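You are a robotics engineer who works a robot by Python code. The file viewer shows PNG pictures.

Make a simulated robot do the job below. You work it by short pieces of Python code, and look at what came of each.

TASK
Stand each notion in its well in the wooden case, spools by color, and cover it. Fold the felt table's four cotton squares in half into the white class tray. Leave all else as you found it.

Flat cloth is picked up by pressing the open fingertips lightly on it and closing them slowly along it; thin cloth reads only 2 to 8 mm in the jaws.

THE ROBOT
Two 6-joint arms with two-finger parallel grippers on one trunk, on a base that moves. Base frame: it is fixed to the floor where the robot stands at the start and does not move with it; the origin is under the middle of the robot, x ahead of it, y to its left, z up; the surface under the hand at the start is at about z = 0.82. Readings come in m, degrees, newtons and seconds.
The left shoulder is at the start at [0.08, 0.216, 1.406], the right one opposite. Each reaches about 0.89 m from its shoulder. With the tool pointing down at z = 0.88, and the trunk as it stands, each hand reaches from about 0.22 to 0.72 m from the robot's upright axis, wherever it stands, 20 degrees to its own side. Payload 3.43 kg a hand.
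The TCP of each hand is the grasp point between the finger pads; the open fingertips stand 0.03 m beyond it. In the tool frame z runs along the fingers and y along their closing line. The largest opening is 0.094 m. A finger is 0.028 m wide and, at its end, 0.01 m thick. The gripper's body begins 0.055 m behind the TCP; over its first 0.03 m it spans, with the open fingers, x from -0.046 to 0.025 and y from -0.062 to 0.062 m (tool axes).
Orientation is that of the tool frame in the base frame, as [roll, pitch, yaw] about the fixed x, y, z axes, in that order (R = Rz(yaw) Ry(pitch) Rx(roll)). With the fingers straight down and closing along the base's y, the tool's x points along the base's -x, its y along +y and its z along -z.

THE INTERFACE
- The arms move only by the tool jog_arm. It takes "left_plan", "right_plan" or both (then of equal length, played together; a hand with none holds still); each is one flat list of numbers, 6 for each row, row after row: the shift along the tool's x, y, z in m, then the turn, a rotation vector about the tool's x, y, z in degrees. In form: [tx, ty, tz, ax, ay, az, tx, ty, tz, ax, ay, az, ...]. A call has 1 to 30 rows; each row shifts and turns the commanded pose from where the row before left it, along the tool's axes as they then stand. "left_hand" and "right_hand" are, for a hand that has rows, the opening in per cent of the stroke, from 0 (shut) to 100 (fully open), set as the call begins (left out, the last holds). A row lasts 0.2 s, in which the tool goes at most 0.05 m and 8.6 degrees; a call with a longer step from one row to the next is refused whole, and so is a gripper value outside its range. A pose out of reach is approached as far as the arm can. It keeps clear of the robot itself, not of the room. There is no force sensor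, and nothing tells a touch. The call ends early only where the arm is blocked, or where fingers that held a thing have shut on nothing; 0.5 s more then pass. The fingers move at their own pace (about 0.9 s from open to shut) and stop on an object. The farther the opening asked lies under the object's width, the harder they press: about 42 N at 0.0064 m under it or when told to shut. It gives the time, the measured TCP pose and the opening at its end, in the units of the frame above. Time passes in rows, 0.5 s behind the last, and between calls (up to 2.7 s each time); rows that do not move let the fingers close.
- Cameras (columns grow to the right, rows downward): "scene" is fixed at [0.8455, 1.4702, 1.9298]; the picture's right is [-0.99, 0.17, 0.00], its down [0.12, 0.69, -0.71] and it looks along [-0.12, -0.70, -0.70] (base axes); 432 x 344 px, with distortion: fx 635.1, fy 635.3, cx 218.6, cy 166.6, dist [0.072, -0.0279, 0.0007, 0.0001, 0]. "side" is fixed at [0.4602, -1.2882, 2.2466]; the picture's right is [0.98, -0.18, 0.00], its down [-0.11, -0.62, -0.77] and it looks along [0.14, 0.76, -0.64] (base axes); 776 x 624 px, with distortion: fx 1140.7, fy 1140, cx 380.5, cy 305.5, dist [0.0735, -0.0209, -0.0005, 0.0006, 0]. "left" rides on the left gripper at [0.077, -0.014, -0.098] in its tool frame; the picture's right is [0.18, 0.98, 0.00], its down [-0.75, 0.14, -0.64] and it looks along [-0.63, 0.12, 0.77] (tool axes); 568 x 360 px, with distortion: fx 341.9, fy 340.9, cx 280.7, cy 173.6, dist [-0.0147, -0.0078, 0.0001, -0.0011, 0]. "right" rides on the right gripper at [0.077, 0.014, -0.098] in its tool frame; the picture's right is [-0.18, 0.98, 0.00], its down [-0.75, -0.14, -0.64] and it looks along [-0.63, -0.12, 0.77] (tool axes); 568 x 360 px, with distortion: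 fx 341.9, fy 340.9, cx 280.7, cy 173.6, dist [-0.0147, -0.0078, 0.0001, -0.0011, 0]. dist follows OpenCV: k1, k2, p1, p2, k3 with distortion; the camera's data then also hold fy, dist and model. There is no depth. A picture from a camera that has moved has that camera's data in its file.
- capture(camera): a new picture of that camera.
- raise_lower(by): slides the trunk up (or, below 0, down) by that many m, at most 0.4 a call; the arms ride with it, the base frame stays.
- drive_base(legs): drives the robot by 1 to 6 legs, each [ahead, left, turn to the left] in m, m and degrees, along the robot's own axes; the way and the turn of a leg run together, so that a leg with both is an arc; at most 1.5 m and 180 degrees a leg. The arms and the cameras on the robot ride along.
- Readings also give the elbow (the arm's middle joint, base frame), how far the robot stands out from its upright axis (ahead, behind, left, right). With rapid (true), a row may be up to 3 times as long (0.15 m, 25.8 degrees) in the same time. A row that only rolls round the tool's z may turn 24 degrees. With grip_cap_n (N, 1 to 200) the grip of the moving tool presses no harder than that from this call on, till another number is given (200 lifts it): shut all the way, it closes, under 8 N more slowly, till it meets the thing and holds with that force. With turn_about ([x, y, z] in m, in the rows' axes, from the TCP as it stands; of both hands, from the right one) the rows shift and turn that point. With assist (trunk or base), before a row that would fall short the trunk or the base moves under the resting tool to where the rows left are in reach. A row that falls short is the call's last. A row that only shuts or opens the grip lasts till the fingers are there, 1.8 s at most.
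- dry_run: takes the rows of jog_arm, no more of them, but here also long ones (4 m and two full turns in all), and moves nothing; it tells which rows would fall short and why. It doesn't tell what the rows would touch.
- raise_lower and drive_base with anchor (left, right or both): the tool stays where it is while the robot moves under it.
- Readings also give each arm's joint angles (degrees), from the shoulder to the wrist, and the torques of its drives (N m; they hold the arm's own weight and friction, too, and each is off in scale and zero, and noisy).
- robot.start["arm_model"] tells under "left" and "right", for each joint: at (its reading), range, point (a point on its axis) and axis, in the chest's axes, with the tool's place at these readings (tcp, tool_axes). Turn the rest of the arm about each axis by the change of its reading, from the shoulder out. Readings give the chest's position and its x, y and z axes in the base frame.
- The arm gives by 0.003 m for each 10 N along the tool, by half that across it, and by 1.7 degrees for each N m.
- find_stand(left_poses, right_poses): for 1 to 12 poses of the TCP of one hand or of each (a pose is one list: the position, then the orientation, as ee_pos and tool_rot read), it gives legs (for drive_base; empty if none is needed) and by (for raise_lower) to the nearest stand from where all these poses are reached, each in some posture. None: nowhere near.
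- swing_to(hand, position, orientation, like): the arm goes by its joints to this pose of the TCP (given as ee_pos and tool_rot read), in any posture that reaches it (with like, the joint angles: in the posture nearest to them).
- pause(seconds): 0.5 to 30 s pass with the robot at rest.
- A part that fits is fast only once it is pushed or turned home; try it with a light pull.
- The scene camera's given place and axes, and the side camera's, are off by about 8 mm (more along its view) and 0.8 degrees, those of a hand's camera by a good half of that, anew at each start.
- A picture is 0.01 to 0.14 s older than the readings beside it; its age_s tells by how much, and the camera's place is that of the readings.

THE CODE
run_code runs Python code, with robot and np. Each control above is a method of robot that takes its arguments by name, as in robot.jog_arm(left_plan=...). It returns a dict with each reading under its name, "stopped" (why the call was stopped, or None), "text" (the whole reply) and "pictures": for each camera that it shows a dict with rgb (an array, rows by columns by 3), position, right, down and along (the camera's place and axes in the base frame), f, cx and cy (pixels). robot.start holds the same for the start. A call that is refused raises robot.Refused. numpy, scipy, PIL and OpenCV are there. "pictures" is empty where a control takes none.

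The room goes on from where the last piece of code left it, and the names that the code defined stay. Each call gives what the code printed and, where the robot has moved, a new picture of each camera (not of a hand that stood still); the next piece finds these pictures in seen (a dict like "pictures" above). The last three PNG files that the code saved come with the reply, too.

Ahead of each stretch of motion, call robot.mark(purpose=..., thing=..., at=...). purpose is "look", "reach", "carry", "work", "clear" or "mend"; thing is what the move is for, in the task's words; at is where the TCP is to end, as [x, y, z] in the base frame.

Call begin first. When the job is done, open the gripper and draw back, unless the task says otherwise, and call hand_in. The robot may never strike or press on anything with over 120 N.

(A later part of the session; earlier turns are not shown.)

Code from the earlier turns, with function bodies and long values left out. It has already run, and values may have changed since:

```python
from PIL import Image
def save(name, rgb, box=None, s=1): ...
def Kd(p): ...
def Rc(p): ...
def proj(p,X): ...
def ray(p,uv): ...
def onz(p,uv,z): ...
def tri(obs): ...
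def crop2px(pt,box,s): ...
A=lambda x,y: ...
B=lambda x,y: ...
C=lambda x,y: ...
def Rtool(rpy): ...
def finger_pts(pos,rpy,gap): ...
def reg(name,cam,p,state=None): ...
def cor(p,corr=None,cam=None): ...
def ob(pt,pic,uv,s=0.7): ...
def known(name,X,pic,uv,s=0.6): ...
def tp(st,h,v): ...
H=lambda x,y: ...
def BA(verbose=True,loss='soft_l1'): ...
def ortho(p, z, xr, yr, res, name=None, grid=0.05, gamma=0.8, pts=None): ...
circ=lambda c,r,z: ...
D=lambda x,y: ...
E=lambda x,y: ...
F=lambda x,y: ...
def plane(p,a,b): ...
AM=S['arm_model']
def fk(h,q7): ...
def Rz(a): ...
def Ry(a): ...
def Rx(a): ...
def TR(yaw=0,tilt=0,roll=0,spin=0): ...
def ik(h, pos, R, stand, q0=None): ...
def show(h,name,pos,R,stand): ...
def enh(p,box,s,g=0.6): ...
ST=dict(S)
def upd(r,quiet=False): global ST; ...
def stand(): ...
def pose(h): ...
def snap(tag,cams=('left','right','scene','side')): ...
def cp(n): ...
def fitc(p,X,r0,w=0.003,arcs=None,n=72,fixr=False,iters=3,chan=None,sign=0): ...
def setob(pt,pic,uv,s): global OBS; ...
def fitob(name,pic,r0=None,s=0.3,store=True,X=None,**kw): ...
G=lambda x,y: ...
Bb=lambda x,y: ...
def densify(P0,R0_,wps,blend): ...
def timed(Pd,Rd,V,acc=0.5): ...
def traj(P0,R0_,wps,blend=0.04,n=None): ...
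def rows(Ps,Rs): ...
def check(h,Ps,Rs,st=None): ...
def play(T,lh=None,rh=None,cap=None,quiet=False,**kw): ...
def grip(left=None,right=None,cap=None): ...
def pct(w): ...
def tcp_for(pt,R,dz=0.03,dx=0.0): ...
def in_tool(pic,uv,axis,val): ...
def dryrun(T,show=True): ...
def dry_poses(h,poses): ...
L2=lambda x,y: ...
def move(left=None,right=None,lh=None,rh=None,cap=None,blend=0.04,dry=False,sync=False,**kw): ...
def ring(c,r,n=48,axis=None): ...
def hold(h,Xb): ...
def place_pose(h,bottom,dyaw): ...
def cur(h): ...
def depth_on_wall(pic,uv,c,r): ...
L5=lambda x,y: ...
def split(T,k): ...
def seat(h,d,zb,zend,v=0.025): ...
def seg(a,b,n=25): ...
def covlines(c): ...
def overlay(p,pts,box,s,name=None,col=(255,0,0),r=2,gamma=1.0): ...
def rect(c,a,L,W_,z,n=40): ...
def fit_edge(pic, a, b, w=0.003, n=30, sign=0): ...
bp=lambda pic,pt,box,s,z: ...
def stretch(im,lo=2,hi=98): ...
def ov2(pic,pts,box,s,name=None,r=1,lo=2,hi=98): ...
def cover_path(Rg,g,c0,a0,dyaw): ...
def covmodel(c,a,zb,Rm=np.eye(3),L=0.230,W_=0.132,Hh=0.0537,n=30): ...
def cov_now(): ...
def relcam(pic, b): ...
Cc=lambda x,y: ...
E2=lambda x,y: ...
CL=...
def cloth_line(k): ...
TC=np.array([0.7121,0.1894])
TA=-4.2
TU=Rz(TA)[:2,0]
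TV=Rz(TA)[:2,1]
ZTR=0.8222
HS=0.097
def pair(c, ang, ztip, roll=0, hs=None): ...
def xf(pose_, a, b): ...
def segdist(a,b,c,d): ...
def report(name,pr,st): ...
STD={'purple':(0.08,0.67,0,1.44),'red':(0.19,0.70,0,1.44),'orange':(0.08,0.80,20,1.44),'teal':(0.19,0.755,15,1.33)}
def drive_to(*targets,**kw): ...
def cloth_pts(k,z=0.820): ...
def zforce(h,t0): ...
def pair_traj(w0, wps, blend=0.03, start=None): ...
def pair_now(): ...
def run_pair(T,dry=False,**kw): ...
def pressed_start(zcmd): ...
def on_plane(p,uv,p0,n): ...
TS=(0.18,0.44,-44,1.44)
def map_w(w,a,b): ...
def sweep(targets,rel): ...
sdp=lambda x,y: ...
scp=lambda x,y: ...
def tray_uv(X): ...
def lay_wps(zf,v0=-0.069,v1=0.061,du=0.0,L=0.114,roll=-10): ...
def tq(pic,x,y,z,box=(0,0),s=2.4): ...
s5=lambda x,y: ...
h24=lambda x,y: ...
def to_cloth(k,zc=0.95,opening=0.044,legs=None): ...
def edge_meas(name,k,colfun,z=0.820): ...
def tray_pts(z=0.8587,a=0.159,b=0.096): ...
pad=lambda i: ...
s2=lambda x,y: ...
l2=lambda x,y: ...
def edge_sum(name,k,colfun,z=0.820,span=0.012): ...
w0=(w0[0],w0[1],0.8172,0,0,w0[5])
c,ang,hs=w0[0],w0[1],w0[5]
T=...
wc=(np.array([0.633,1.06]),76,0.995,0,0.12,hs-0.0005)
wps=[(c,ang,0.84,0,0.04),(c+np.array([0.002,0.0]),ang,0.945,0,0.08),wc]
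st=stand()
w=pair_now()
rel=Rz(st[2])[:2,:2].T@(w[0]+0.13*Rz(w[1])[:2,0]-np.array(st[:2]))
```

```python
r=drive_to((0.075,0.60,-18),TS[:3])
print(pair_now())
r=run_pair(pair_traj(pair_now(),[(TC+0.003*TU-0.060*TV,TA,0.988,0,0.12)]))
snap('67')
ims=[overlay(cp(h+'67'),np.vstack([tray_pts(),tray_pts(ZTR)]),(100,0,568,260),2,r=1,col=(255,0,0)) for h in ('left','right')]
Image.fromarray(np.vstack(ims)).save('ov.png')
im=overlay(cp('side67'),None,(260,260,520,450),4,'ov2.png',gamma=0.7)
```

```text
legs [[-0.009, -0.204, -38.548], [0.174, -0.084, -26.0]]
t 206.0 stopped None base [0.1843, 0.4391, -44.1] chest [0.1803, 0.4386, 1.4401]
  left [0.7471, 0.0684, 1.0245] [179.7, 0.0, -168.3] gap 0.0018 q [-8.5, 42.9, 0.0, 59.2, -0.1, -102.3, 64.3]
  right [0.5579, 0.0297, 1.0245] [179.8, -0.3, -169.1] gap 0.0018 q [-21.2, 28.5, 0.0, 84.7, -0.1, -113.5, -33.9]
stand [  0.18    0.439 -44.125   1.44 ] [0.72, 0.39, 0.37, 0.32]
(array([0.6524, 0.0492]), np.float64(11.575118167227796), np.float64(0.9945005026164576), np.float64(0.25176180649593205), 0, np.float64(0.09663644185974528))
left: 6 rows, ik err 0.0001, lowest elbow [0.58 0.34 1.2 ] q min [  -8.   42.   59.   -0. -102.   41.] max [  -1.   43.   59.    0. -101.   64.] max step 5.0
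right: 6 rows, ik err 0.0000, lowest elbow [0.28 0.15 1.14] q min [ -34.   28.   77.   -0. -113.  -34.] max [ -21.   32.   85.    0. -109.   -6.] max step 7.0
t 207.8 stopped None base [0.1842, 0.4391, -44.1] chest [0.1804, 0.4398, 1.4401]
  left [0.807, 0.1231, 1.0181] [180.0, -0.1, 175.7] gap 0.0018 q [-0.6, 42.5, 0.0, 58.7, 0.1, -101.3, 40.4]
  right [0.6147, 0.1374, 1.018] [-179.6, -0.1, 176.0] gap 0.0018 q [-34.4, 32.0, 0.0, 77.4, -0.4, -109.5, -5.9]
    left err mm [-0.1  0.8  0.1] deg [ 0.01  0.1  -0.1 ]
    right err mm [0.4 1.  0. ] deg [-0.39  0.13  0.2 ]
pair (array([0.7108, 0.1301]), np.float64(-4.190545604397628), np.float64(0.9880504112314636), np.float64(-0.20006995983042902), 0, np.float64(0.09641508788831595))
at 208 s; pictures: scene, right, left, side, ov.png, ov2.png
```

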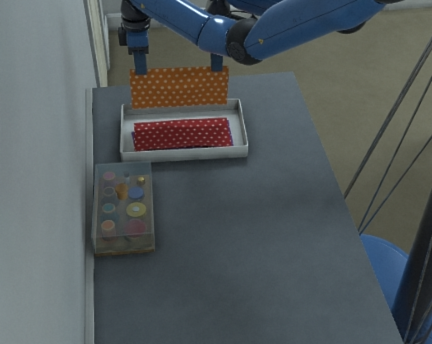

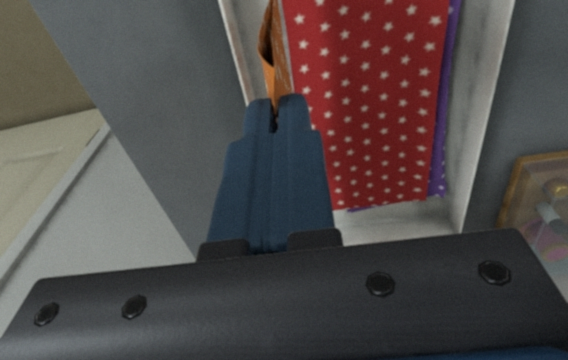

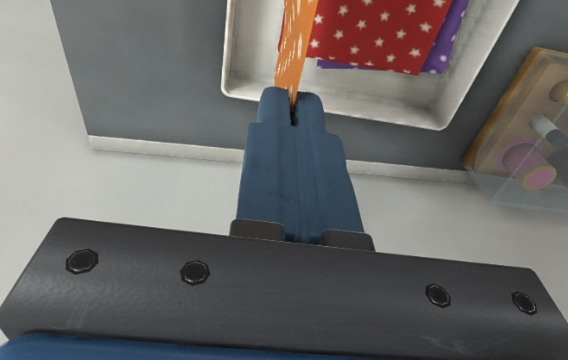

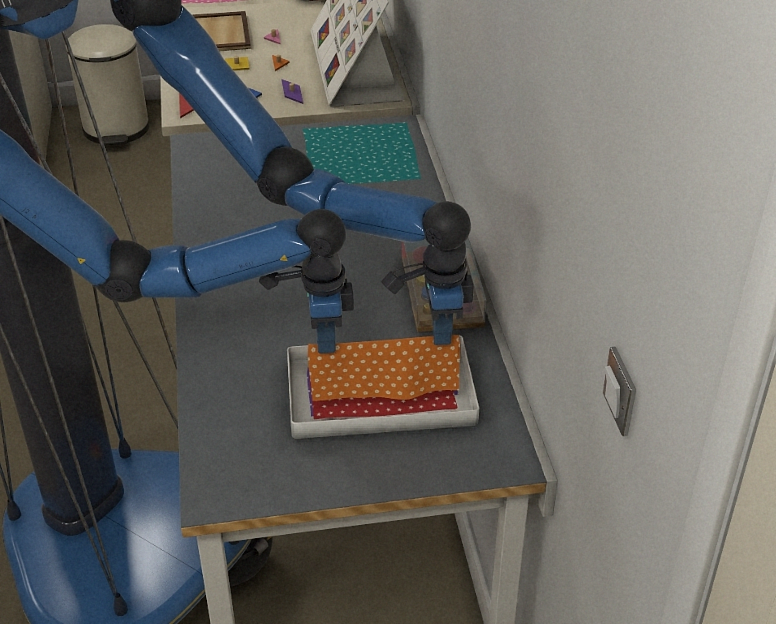

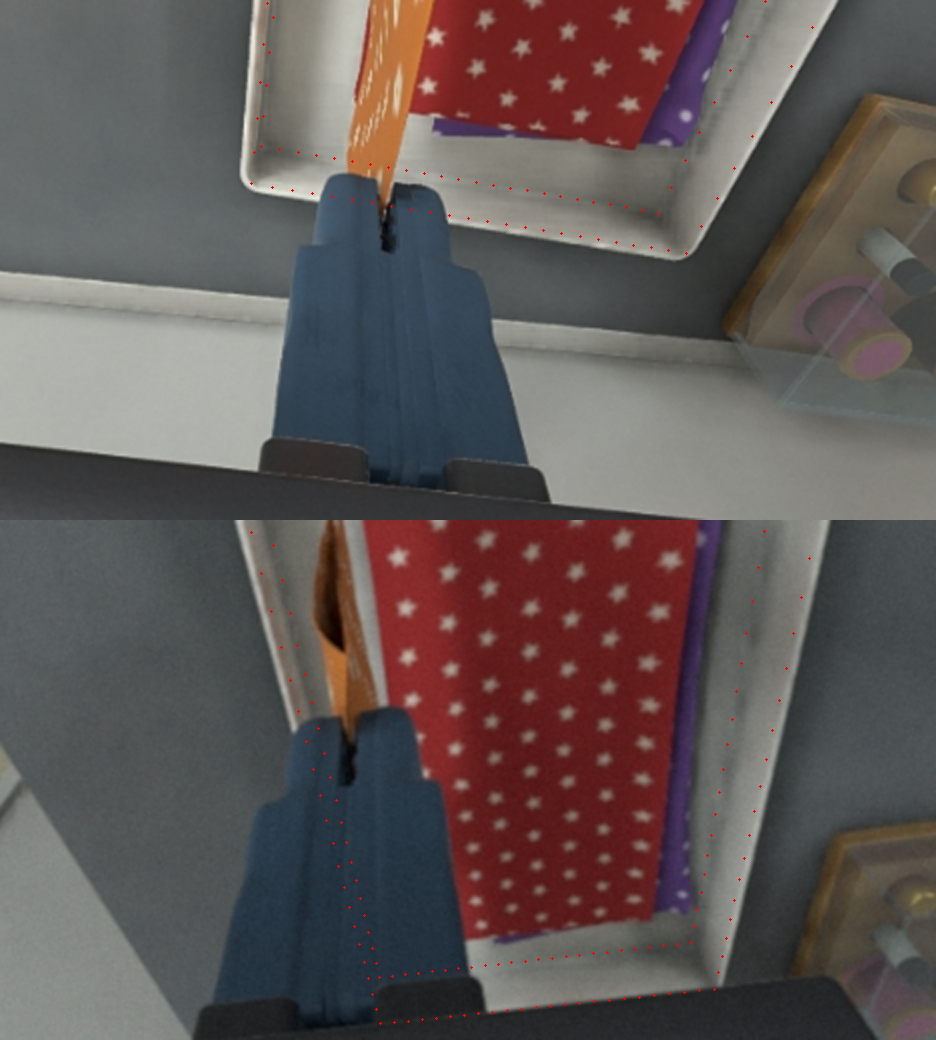

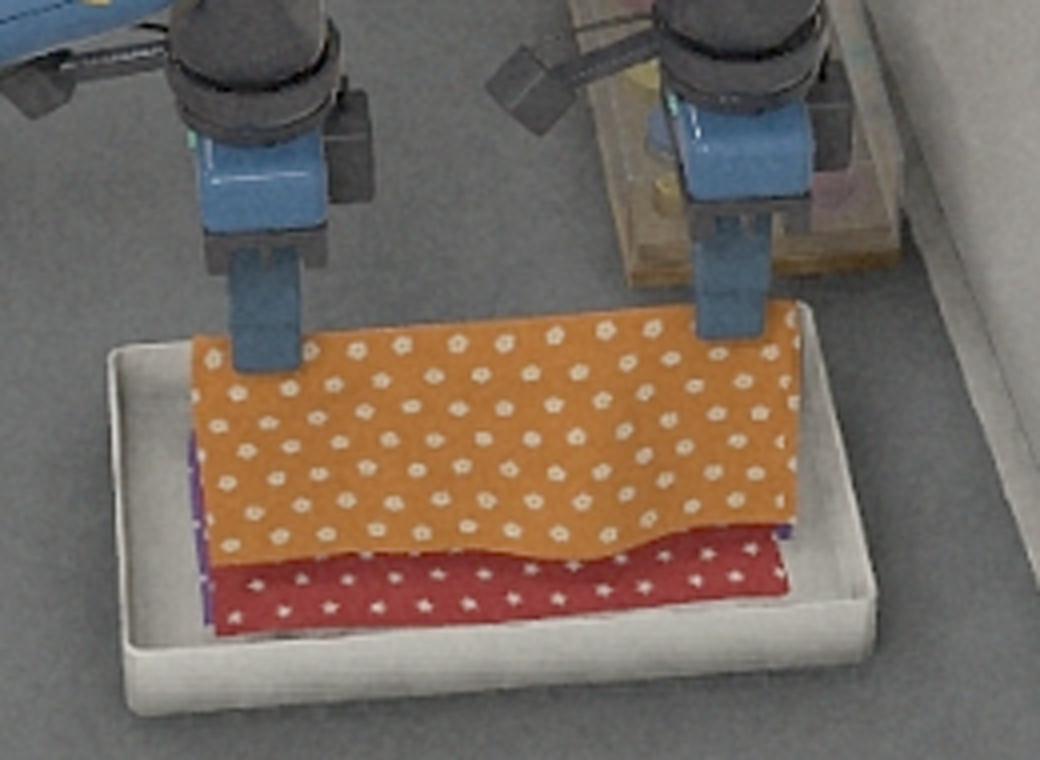

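```python
wps=lay_wps(0.8282,v0=-0.063,v1=0.055,du=0.002)
robot.mark(purpose='work',thing='orange cotton square',at=[float(x) for x in pair(*wps[-1][:4])['right'][0]])
r=run_pair(pair_traj(pair_now(),wps,blend=0.012))
snap('68')
im=overlay(cp('side68'),None,(260,280,520,450),4,'ov.png',gamma=0.8)
```

```text
left: 18 rows, ik err 0.0001, lowest elbow [0.55 0.44 1.13] q min [  -1.   25.   51.   -0. -101.   26.] max [ 13.  43.  62.   9. -83.  41.] max step 3.0
right: 18 rows, ik err 0.0000, lowest elbow [0.3  0.21 1.14] q min [ -51.   30.   47.  -10. -109.   -6.] max [-34.  34.  77.  -0. -83.  12.] max step 3.0
t 212.5 stopped None base [0.1842, 0.4391, -44.1] chest [0.18, 0.4397, 1.4401]
  left [0.8144, 0.242, 0.8727] [-170.1, 0.5, 176.0] gap 0.0018 q [12.6, 24.9, 0.0, 62.4, 8.6, -82.3, 26.6]
  right [0.6222, 0.2576, 0.8736] [-170.5, 0.2, 175.9] gap 0.0018 q [-50.7, 33.6, 0.0, 48.0, -9.4, -83.3, 11.9]
    left err mm [-0.3 -0.2 -0. ] deg [ 0.06 -0.51  0.2 ]
    right err mm [-0.1  1.2  0.9] deg [ 0.48 -0.24  0.1 ]
pair (array([0.7181, 0.2447]), np.float64(-4.700957144362623), np.float64(0.8435797288656299), np.float64(-9.695600747117817), 0, np.float64(0.09649982182033778))
at 213 s; pictures: scene, right, left, side, ov.png
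```

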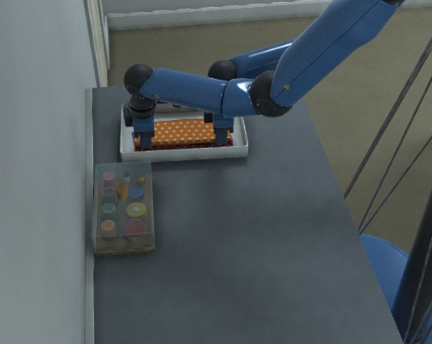

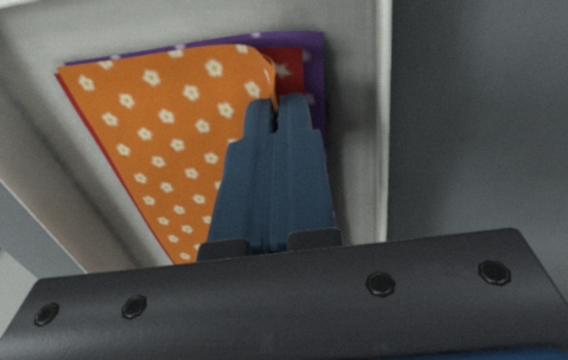

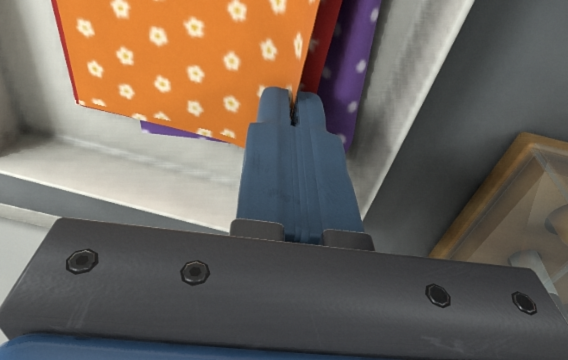

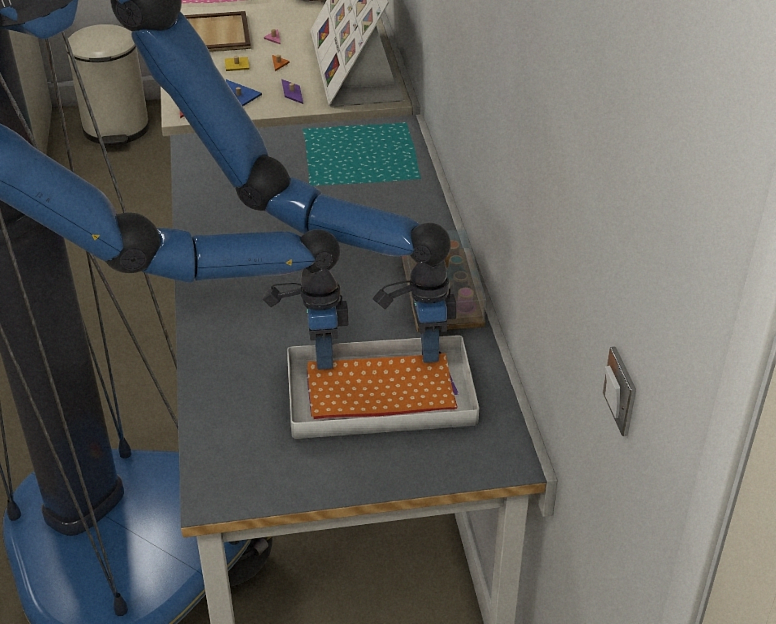

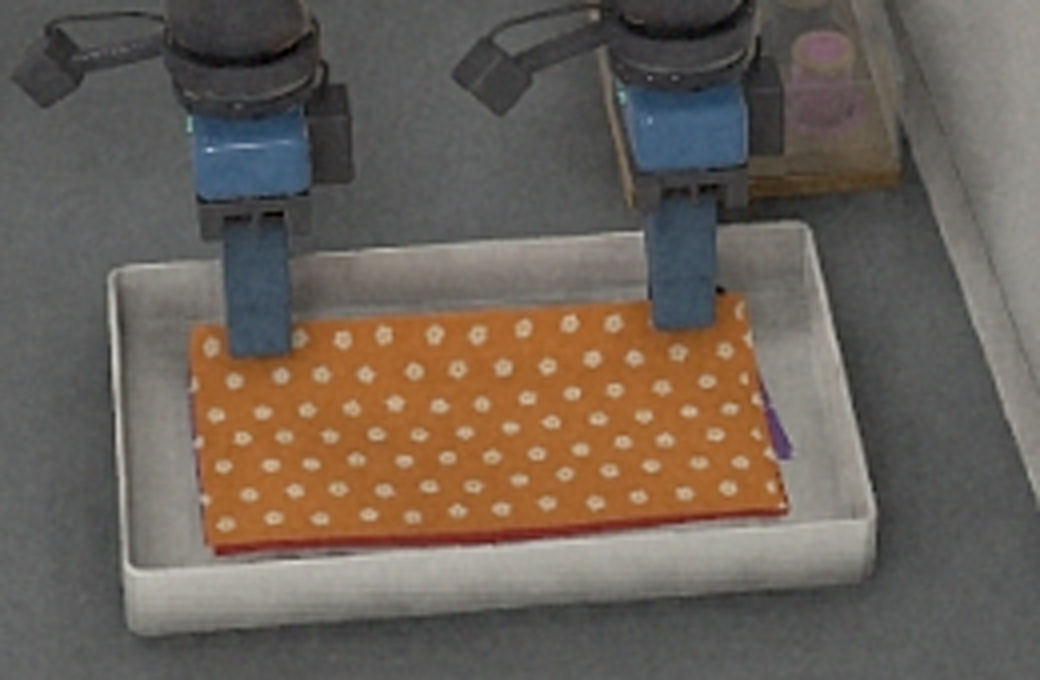

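```python
w=pair_now(); c,ang,z=w[0],w[1],w[2]
robot.mark(purpose='clear',thing='orange cotton square',at=[float(x) for x in pair(c+0.006*TV,ang,0.905,-3)['right'][0]])
grip(left=pct(0.015),right=pct(0.015))
r=run_pair(pair_traj(pair_now(),[(c+0.005*TV,ang,z+0.016,-10,0.04),(c+0.006*TV,ang,0.905,-3,0.1)],blend=0.01))
snap('69')
im=overlay(cp('side69'),None,(260,280,520,450),4,gamma=0.7)
im2=overlay(cp('scene69'),None,(105,80,265,170),6.5,gamma=0.7)
Image.fromarray(np.vstack([im,im2])).save('ov.png')
# plan for teal
c,a=cloth_line('teal')
for S in [(0.19,0.755,15,1.33),(0.185,0.755,15,1.31),(0.185,0.75,15,1.30),(0.18,0.745,16,1.28),(0.175,0.745,17,1.26)]:
    print(S, 'dist to leg corner',np.hypot(S[0]-0.385,S[1]-1.10).round(3),'wheel',np.hypot(S[0]+0.21*np.cos(np.radians(S[2]+60))-0.385,S[1]+0.21*np.sin(np.radians(S[2]+60))-1.10).round(3))
    for zt in (0.817,0.875,0.945,0.96): report('  %.3f'%zt,pair(c+np.array([0.003,-0.0015]),a,zt),S)
```

```text
t 213.3 stopped None base [0.1842, 0.4391, -44.1] chest [0.1803, 0.4398, 1.4401]
  left [0.8153, 0.2418, 0.8728] [-169.8, 0.4, 176.0] gap 0.015 q [12.8, 25.0, 0.0, 62.3, 8.9, -82.2, 26.4]
  right [0.6224, 0.2572, 0.8731] [-170.5, 0.1, 175.9] gap 0.015 q [-50.7, 33.7, 0.0, 47.8, -9.4, -83.2, 11.9]
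    left err mm [ 0.9 -0.2  0.1] deg [-0.29  0.12 -0.  ]
    right err mm [ 0.2 -0.4 -0.5] deg [0.01 0.1  0.  ]
left: 6 rows, ik err 0.0001, lowest elbow [0.54 0.45 1.13] q min [ 11.  24.  62.   3. -97.  26.] max [ 13.  26.  72.   9. -82.  29.] max step 4.0
right: 6 rows, ik err 0.0001, lowest elbow [0.3  0.25 1.15] q min [-51.  31.  48. -10. -96.   9.] max [-49.  34.  64.  -3. -83.  12.] max step 5.0
t 214.9 stopped None base [0.1842, 0.4391, -44.1] chest [0.1803, 0.4398, 1.4401]
  left [0.8155, 0.2445, 0.9348] [-177.0, -0.2, 175.1] gap 0.015 q [10.7, 26.5, 0.0, 71.4, 2.8, -96.7, 28.9]
  right [0.6222, 0.2599, 0.9351] [-176.7, 0.1, 175.0] gap 0.015 q [-48.6, 30.8, 0.0, 64.4, -3.3, -95.7, 9.2]
    left err mm [ 0.3  0.1 -0.2] deg [ 0.02  0.2  -0.2 ]
    right err mm [ 0.  -0.3  0.1] deg [-0.31 -0.07 -0.3 ]
pair (array([0.7187, 0.2506]), np.float64(-4.508392969231624), np.float64(0.9049955437977812), np.float64(-3.149662526842283), 0, np.float64(0.09687995136920197))
(0.19, 0.755, 15, 1.33) dist to leg corner 0.396 wheel 0.2
  0.817      L [ -4.  50.  33.   0. -83.  76.] 0.000  R [-20.  41.  50.   0. -91. -51.] 0.000  axis gap 0.188
  0.875      L [ -4.  48.  48.   0. -96.  76.] 0.000  R [ -20.   41.   60.    0. -102.  -51.] 0.000  axis gap 0.188
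  0.945      L [  -4.   49.   58.    0. -107.   76.] 0.000  R [ -20.   44.   68.    0. -112.  -51.] 0.000  axis gap 0.188
  0.960      L [  -4.   50.   59.    0. -109.   76.] 0.000  R [ -20.   45.   70.    0. -114.  -51.] 0.000  axis gap 0.188
(0.185, 0.755, 15, 1.31) dist to leg corner 0.399 wheel 0.204
  0.817      L [ -4.  51.  36.   0. -86.  76.] 0.000  R [-20.  42.  52.   0. -94. -52.] 0.000  axis gap 0.188
  0.875      L [ -4.  49.  49.   0. -98.  76.] 0.000  R [ -20.   43.   61.    0. -104.  -52.] 0.000  axis gap 0.188
  0.945      L [  -4.   51.   58.    0. -109.   76.] 0.000  R [ -20.   46.   69.    0. -114.  -52.] 0.000  axis gap 0.188
  0.960      L [  -4.   52.   59.    0. -111.   76.] 0.000  R [ -20.   47.   70.    0. -115.  -52.] 0.008  axis gap 0.188
(0.185, 0.75, 15, 1.3) dist to leg corner 0.403 wheel 0.207
  0.817      L [ -4.  50.  38.   0. -88.  75.] 0.000  R [-20.  43.  53.   0. -95. -51.] 0.000  axis gap 0.188
  0.875      L [  -4.   50.   50.    0. -100.   75.] 0.000  R [ -20.   44.   62.    0. -105.  -51.] 0.000  axis gap 0.188
  0.945      L [  -4.   52.   58.    0. -110.   75.] 0.000  R [ -20.   47.   68.    0. -115.  -51.] 0.001  axis gap 0.188
  0.960      L [  -4.   53.   59.    0. -112.   75.] 0.000  R [ -20.   48.   69.    0. -115.  -51.] 0.013  axis gap 0.188
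(0.18, 0.745, 16, 1.28) dist to leg corner 0.41 wheel 0.216
  0.817      L [ -5.  53.  36.   0. -89.  75.] 0.000  R [-19.  43.  55.   0. -98. -51.] 0.000  axis gap 0.188
  0.875      L [  -5.   53.   48.    0. -100.   75.] 0.000  R [ -19.   45.   63.    0. -108.  -51.] 0.000  axis gap 0.187
  0.945      L [  -5.   55.   55.    0. -110.   75.] 0.000  R [ -19.   49.   69.   -0. -115.  -51.] 0.014  axis gap 0.187
  0.960      L [  -5.   56.   56.    0. -112.   75.] 0.000  R [ -19.   50.   69.   -0. -115.  -51.] 0.026  axis gap 0.187
(0.175, 0.745, 17, 1.26) dist to leg corner 0.412 wheel 0.222
  0.817      L [ -6.  56.  35.   0. -91.  75.] 0.000  R [ -18.   44.   58.    0. -102.  -51.] 0.000  axis gap 0.188
  0.875      L [  -6.   55.   46.    0. -101.   75.] 0.000  R [ -18.   46.   65.    0. -110.  -51.] 0.000  axis gap 0.188
  0.945      L [  -6.   58.   52.    0. -111.   75.] 0.000  R [ -18.   50.   70.   -0. -115.  -51.] 0.030  axis gap 0.188
  0.960      L [  -6.   59.   53.    0. -113.   75.] 0.000  R [ -18.   51.   70.   -0. -115.  -51.] 0.041  axis gap 0.188
at 215 s; pictures: scene, right, left, side, ov.png
```

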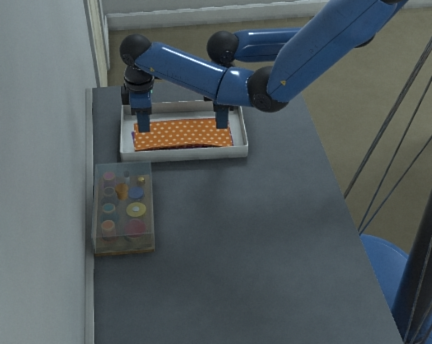

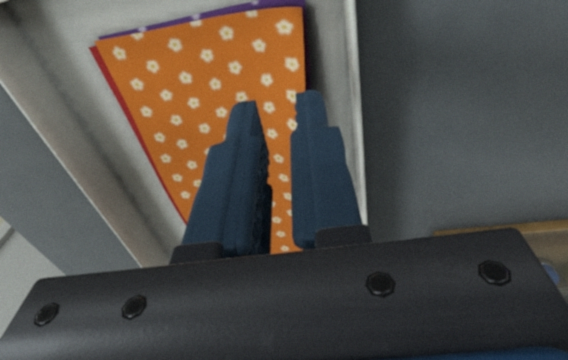

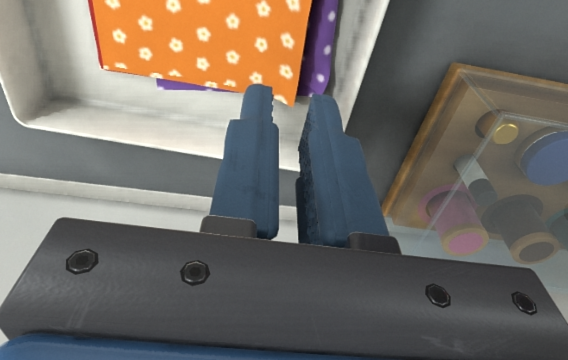

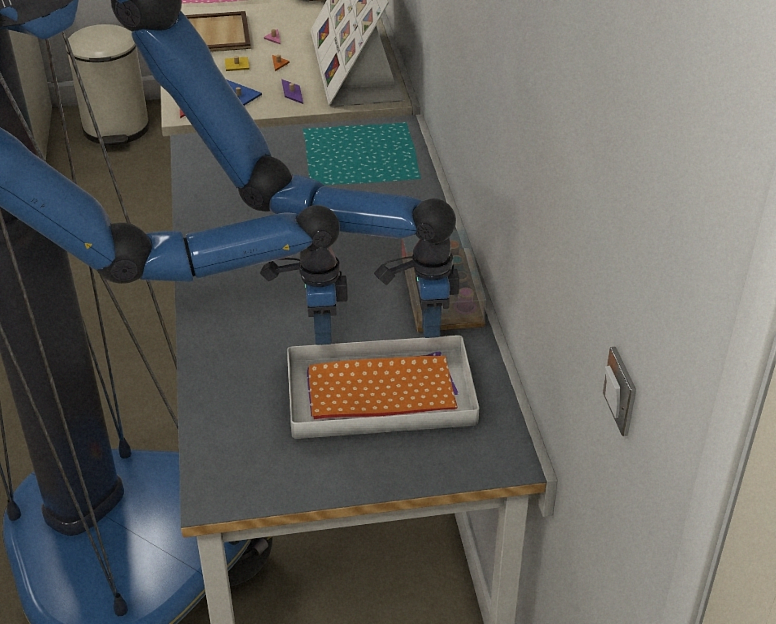

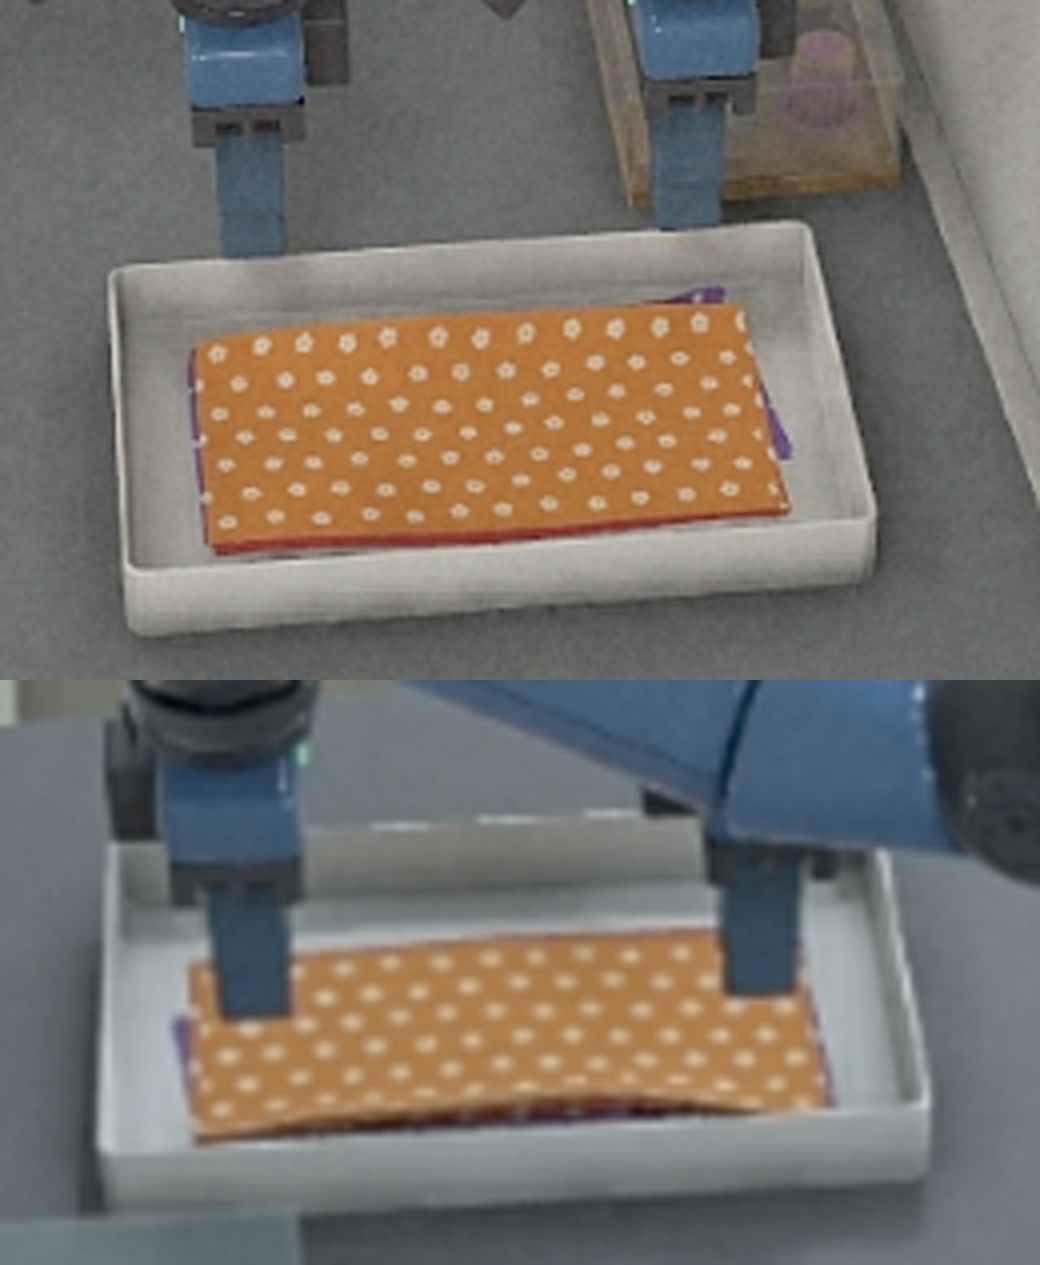

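```python
pS=cp('side69'); pC=cp('scene69')
def plane_u(p,uv,u):
    v=ray(p,uv)[0]; o=np.array(p['position']); t=(u-(o[:2]-TC)@TU)/(v[:2]@TU); return tray_uv(o+t*v)
def curve(p,pts,zs): return [np.array([tray_uv(onz(p,uv,z)) for uv in pts]) for z in zs]
sp=[(260+(x+0.5)/4-0.5,280+(y+0.5)/4-0.5) for x,y in ((197,342),(300,327),(400,320),(500,315),(600,308),(700,303),(742,304))]
cpts=[(105+(x+0.5)/6.5-0.5,80+(y-680+0.5)/6.5-0.5) for x,y in ((200,1137),(300,1127),(400,1112),(500,1104),(600,1098),(700,1102),(760,1109))]
zs=np.linspace(0.822,0.86,39); A=curve(pS,sp,zs); B=curve(pC,cpts,zs)
for u in (-0.09,-0.05,0,0.05,0.09,0.12):
    d=[np.interp(u,a_[:,0],a_[:,1])-np.interp(u,b_[::-1,0],b_[::-1,1]) for a_,b_ in zip(A,B)]
    k=int(np.argmin(np.abs(d))); print(u,'z',zs[k].round(4),'v',np.interp(u,A[k][:,0],A[k][:,1]).round(3))
print(ST['stands out'] if 'stands out' in ST else None)
tg=(0.185,0.752,15)
for legs in ([tg],[(0.16,0.60,-15),tg]):
    c,a=cloth_line('teal'); rel=Rz(tg[2])[:2,:2].T@(c+0.097*Rz(a)[:2,0]-np.array(tg[:2]))
    print(np.round(sweep(legs,rel),3))
```

```text
-0.09 z 0.839 v 0.07
-0.05 z 0.843 v 0.067
0 z 0.844 v 0.065
0.05 z 0.843 v 0.066
0.09 z 0.84 v 0.068
0.12 z 0.838 v 0.068
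[0.64, 0.39, 0.37, 0.32]
[[  0.204   0.489 -34.261   0.875   0.241]
 [  0.218   0.541 -24.408   0.922   0.412]
 [  0.224   0.595 -14.556   0.94    0.588]
 [  0.22    0.649  -4.704   0.927   0.765]
 [  0.207   0.702   5.148   0.883   0.937]
 [  0.185   0.752  15.      0.811   1.099]]
[[  0.183   0.467 -39.261   0.83    0.161]
 [  0.183   0.494 -34.408   0.854   0.244]
 [  0.18    0.521 -29.556   0.87    0.329]
 [  0.176   0.548 -24.704   0.879   0.415]
 [  0.169   0.574 -19.852   0.881   0.501]
 [  0.16    0.6   -15.      0.876   0.587]
 [  0.17    0.624 -10.      0.884   0.674]
 [  0.177   0.649  -5.      0.884   0.761]
 [  0.183   0.674  -0.      0.877   0.847]
 [  0.186   0.7     5.      0.863   0.933]
 [  0.186   0.726  10.      0.84    1.017]
 [  0.185   0.752  15.      0.811   1.099]]
at 215 s; pictures: none, as the robot has not moved
```

```python
STD['teal']=(0.185,0.752,15,1.32)
CL['teal']=CL['teal']+np.array([0.003,-0.0015])
c,a=cloth_line('teal'); tg=STD['teal']
for zt in (0.817,0.875): report('teal %.3f'%zt,pair(c,a,zt),tg)
rel=Rz(tg[2])[:2,:2].T@(c+0.097*Rz(a)[:2,0]-np.array(tg[:2]))
print(np.round(sweep([(0.115,0.60,-12),tg[:3]],rel),3))
st=stand(); t2=list(tg); t2[3]=st[3]
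w0=pair_now(); wc=map_w((c,a,0.995,0,0.2,HS),t2,st); print(wc)
T=pair_traj(w0,[(w0[0]+0.25*(wc[0]-w0[0]),w0[1]+0.25*(wc[1]-w0[1]),0.955,0,0.2),wc],blend=0.04)
run_pair(T,dry=True)
```

```text
teal 0.817   L [ -4.  52.  32.   0. -83.  76.] 0.000  R [-20.  43.  49.   0. -92. -51.] 0.000  axis gap 0.188
teal 0.875   L [ -4.  49.  47.   0. -96.  76.] 0.000  R [ -20.   43.   59.    0. -102.  -51.] 0.000  axis gap 0.188
[[  0.176   0.469 -38.761   0.826   0.165]
 [  0.169   0.497 -33.408   0.845   0.256]
 [  0.159   0.525 -28.056   0.855   0.347]
 [  0.147   0.551 -22.704   0.856   0.44 ]
 [  0.132   0.576 -17.352   0.848   0.531]
 [  0.115   0.6   -12.      0.832   0.622]
 [  0.132   0.623  -7.5     0.845   0.701]
 [  0.146   0.647  -3.      0.851   0.781]
 [  0.159   0.672   1.5     0.851   0.861]
 [  0.17    0.698   6.      0.845   0.941]
 [  0.178   0.725  10.5     0.833   1.02 ]
 [  0.185   0.752  15.      0.814   1.097]]
(array([0.7136, 0.0327]), np.float64(27.306716301252493), 0.9949999999999999, 0, 0.2, 0.097)
left: 10 rows, ik err 0.0001, lowest elbow [0.55 0.43 1.13] q min [  -4.   27.   47.    0. -102.   29.] max [ 11.  49.  71.   3. -96.  76.] max step 7.0
right: 10 rows, ik err 0.0000, lowest elbow [0.3  0.23 1.15] q min [ -49.   30.   59.   -3. -105.  -51.] max [-20.  43.  73.   0. -96.   9.] max step 10.0
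every row is in reach
at 215 s; pictures: scene, side
```

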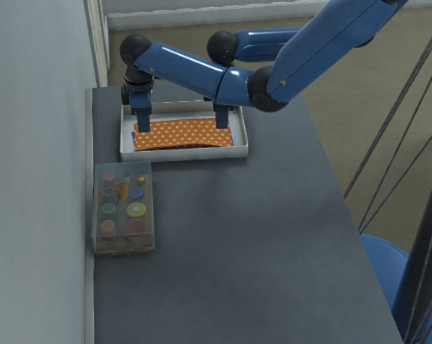

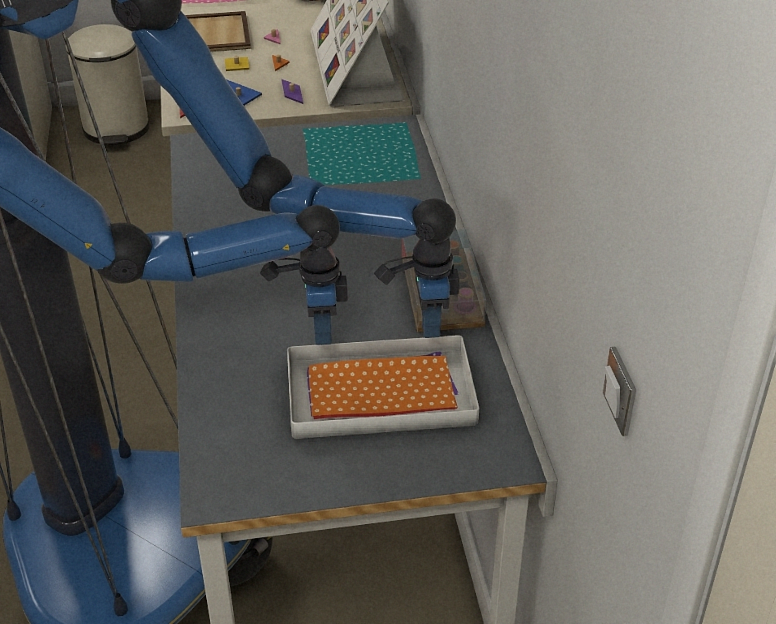

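```python
c,a=to_cloth('teal',zc=0.995,legs=[(0.115,0.60,-12)])
print(pair_now())
st=stand()
assert np.hypot(st[0]-0.185,st[1]-0.752)<0.015 and abs(st[2]-15)<2
r=upd(robot.raise_lower(by=-0.12))
print(stand(),pair_now())
T0={h:np.array(ST[h+'_joint torques']) for h in ('left','right')}
snap('70')
ims=[overlay(cp(h+'70'),cloth_pts('teal'),(0,0,568,360),1.5,r=1,col=(255,0,0)) for h in ('left','right')]
Image.fromarray(np.vstack(ims)).save('ov.png')
for h in('left','right'): edge_sum(h+'70','teal',lambda v:v[:,1]-v[:,0])
```

```text
(array([0.7136, 0.0327]), np.float64(27.306716301252493), 0.9949999999999999, 0, 0.2, 0.097)
left: 10 rows, ik err 0.0001, lowest elbow [0.55 0.43 1.13] q min [  -4.   27.   47.   -0. -106.   29.] max [ 11.  49.  73.   3. -96.  76.] max step 8.0
right: 10 rows, ik err 0.0000, lowest elbow [0.3  0.24 1.15] q min [ -49.   30.   59.   -3. -108.  -51.] max [-20.  43.  76.   0. -96.   9.] max step 11.0
t 217.3 stopped None base [0.1842, 0.4391, -44.1] chest [0.1803, 0.4397, 1.4401]
  left [0.7999, 0.0761, 1.025] [179.8, 0.1, -152.5] gap 0.0439 q [-4.3, 49.7, 0.0, 46.2, -0.2, -96.1, 75.8]
  right [0.6278, -0.0118, 1.0247] [179.9, -0.1, -152.6] gap 0.0439 q [-20.1, 42.9, 0.0, 59.2, 0.0, -102.2, -51.4]
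    left err mm [ 0.1 -1.1  0. ] deg [0.22 0.   0.19]
    right err mm [ 0.4  0.  -0.3] deg [0.04 0.13 0.09]
pair (array([0.7138, 0.0322]), np.float64(27.071381946318198), np.float64(0.994850159923861), np.float64(0.15008387051070507), 0, np.float64(0.09667626923795543))
legs [[-0.135, 0.112, 32.117], [0.075, 0.152, 27.0]]
t 221.2 stopped None base [0.1837, 0.7509, 15.4] chest [0.1842, 0.7525, 1.4401]
  left [0.811, 1.1028, 1.0244] [179.9, 0.0, -93.0] gap 0.0439 q [-4.2, 49.7, 0.0, 46.3, -0.1, -96.1, 75.7]
  right [0.7994, 0.9093, 1.0244] [179.9, 0.0, -93.1] gap 0.0439 q [-20.1, 42.7, 0.0, 59.6, 0.1, -102.2, -51.4]
stand [ 0.184  0.752 15.491  1.44 ] [0.75, 0.39, 0.36, 0.37]
(array([0.8051, 1.0061]), np.float64(86.56931986795483), np.float64(0.9944000456926013), np.float64(0.09999775471868642), 0, np.float64(0.09692364852196549))
t 223.3 stopped None base [0.1837, 0.7505, 15.4] chest [0.1838, 0.7499, 1.3203]
  left [0.8107, 1.1003, 0.9053] [179.9, 0.1, -93.0] gap 0.0439 q [-4.2, 49.6, 0.0, 46.4, -0.1, -96.2, 75.7]
  right [0.7989, 0.9068, 0.9054] [179.9, 0.1, -93.1] gap 0.0439 q [-20.1, 42.6, 0.0, 59.8, 0.1, -102.4, -51.4]
(0.1838, 0.7499, np.float64(15.45663530947208), 1.3203) (array([0.8048, 1.0036]), np.float64(86.51034213276833), np.float64(0.8753500913851331), np.float64(0.10076450847346999), 0, np.float64(0.09692969655554895))
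left70 edge 1 [ 1.   -0.06] s 0.86-0.96 n 6 off mm p50 -4.0 p80 -4.0
left70 edge 2 [0.06 1.  ] s 0.04-0.96 n 41 off mm p50 -2.0 p80 -1.0
left70 edge 3 [-1.    0.06] s 0.04-0.32 n 15 off mm p50 0.0 p80 1.1
right70 edge 0 [-0.06 -1.  ] s 0.66-0.96 n 16 off mm p50 0.6 p80 1.2
right70 edge 1 [ 1.   -0.06] s 0.04-0.68 n 23 off mm p50 -1.5 p80 -0.3
right70 edge 3 [-1.    0.06] s 0.26-0.92 n 34 off mm p50 0.5 p80 1.0
at 223 s; pictures: scene, right, left, side, ov.png
```

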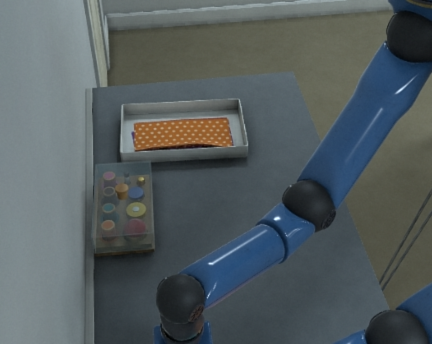

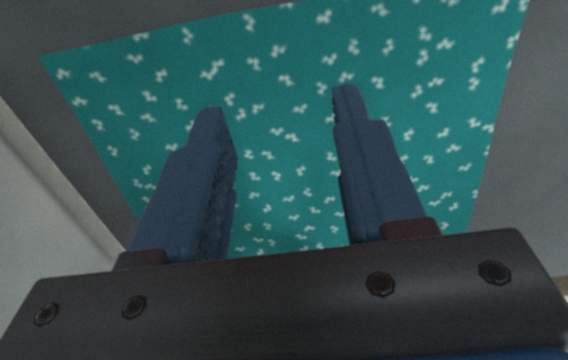

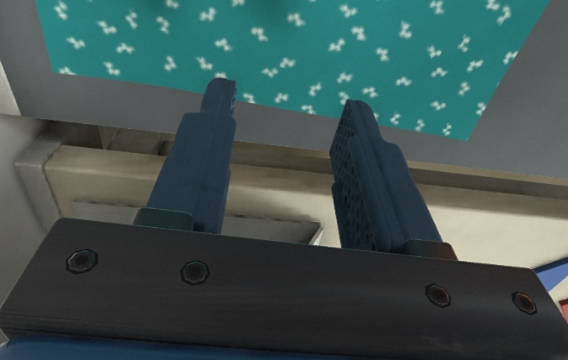

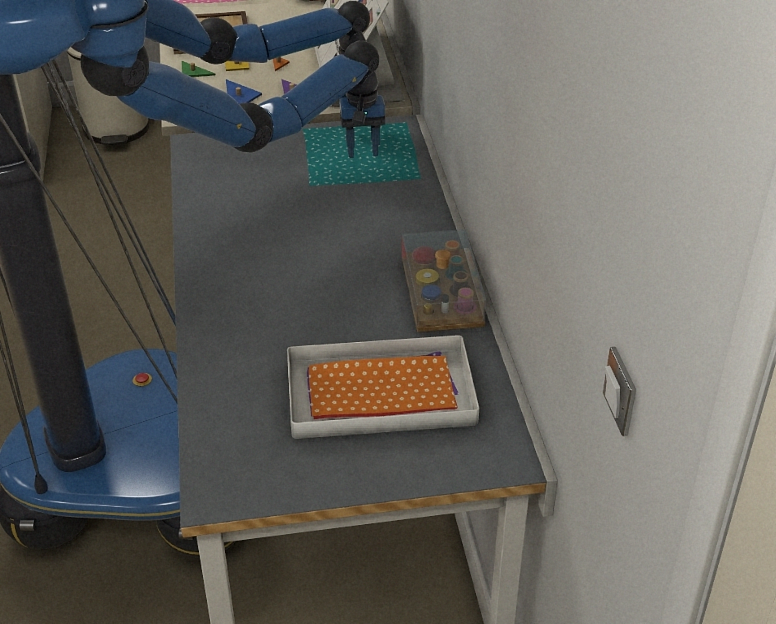

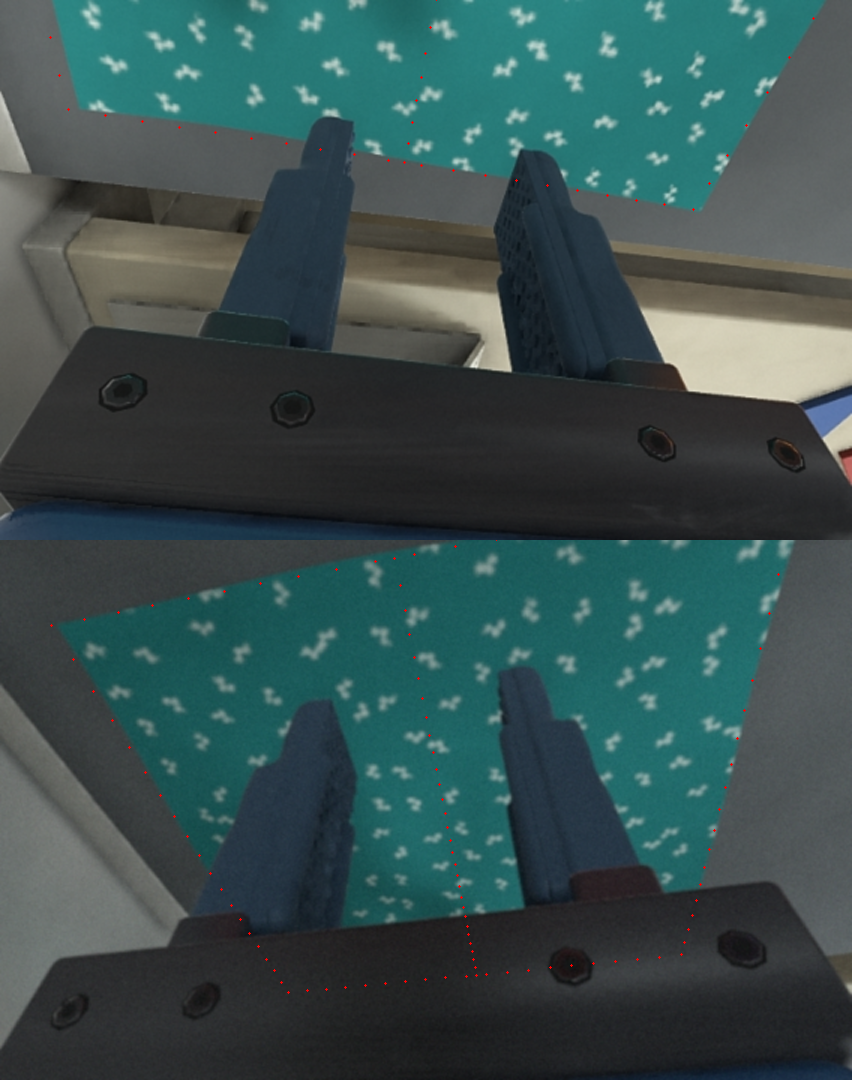

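```python
CL['teal']=CL['teal']+np.array([-0.0015,-0.001])
c,a=cloth_line('teal')
pa=pair(c,a,0.826); pb=pair(c,a,0.8175)
r=move(left=[(*pa['left'],0.08),(*pb['left'],0.015)],right=[(*pa['right'],0.08),(*pb['right'],0.015)],sync=True,blend=0.002)
print(pair_now())
for h in T0: print(h,zforce(h,T0[h]))
```

```text
left: 7 rows, ik err 0.0001, lowest elbow [0.5  1.04 1.11] q min [ -5.  50.  30.  -0. -96.  76.] max [ -4.  53.  46.   0. -83.  76.] max step 4.0
right: 7 rows, ik err 0.0000, lowest elbow [0.54 0.72 1.08] q min [ -20.   42.   50.    0. -102.  -51.] max [-20.  43.  60.   0. -92. -51.] max step 2.0
t 224.8 stopped None base [0.1836, 0.7505, 15.4] chest [0.1821, 0.7492, 1.3206]
  left [0.8127, 1.0965, 0.8504] [179.9, 0.1, -93.5] gap 0.0437 q [-4.6, 53.1, 0.0, 29.5, -0.1, -82.6, 75.6]
  right [0.8013, 0.9031, 0.851] [-179.9, 0.1, -93.6] gap 0.0437 q [-19.6, 42.6, 0.0, 49.8, 0.0, -92.4, -51.3]
    left err mm [-0.   0.   2.9] deg [0.11 0.09 0.08]
    right err mm [0.7 0.3 3.5] deg [ 0.09 -0.11 -0.02]
(array([0.807 , 0.9999]), np.float64(86.65758953486278), np.float64(0.8207000913851331), np.float64(-0.0003619953478378472), 0, np.float64(0.09686848836718565))
left (5.9352553571866045, array([-3.59, -2.05, -0.12]))
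right (5.535956044089743, array([-3.18, -1.94, -0.16]))
at 225 s; pictures: scene, right, left, side
```

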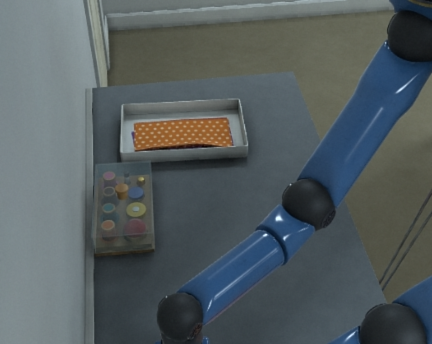

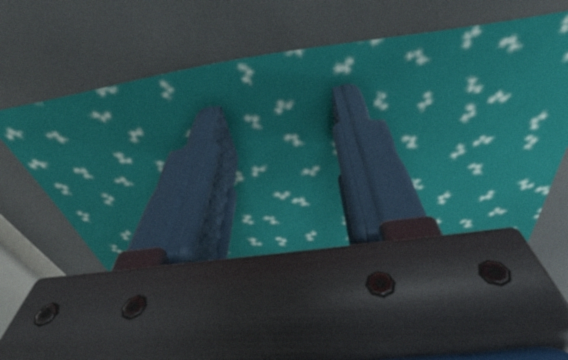

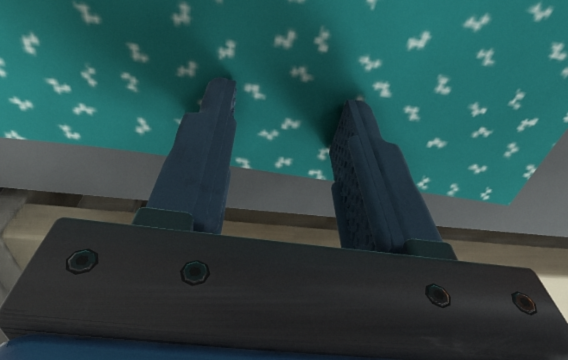

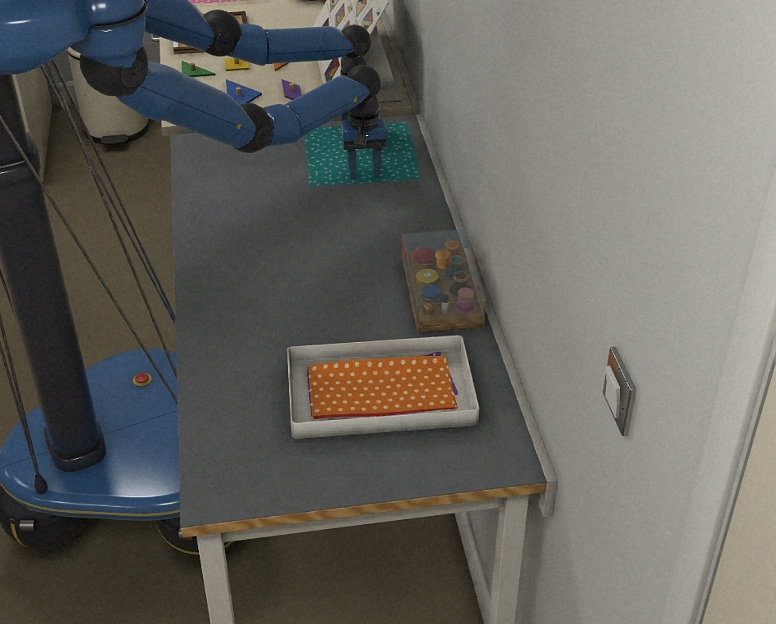

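```python
robot.mark(purpose='work',thing='teal cotton square',at=[float(x) for x in pose('right')[0]])
lp=[0.]*48; rp=[0.]*48; lp[2]=0.0005; rp[2]=0.0001
r=upd(robot.jog_arm(left_plan=lp,right_plan=rp,left_hand=0,right_hand=0,grip_cap_n=25))
print(pair_now())
snap('71')
for h in('left','right'): edge_sum(h+'71','teal',lambda v:v[:,1]-v[:,0],span=0.024)
```

```text
t 228.4 stopped None base [0.1837, 0.7505, 15.4] chest [0.182, 0.7496, 1.3203]
  left [0.8124, 1.0963, 0.8504] [-179.6, 0.2, -93.6] gap 0.0018 q [-4.6, 52.1, 0.0, 31.4, -0.1, -83.2, 75.6]
  right [0.8005, 0.9037, 0.851] [-179.9, 0.1, -93.6] gap 0.0018 q [-19.7, 42.4, 0.0, 50.2, 0.1, -92.5, -51.3]
(array([0.8066, 1.0001]), np.float64(86.41776821747034), np.float64(0.8207005026148918), np.float64(-0.250047456019594), 0, np.float64(0.09651022578471921))
left71 edge 2 [0.06 1.  ] s 0.06-0.94 n 36 off mm p50 -1.0 p80 1.5
left71 edge 3 [-1.    0.06] s 0.04-0.04 n 1 off mm p50 -13.5 p80 -13.5
right71 edge 0 [-0.06 -1.  ] s 0.62-0.86 n 13 off mm p50 -1.0 p80 -0.2
right71 edge 1 [ 1.   -0.06] s 0.20-0.46 n 14 off mm p50 -14.5 p80 -13.3
at 228 s; pictures: scene, right, left, side
```

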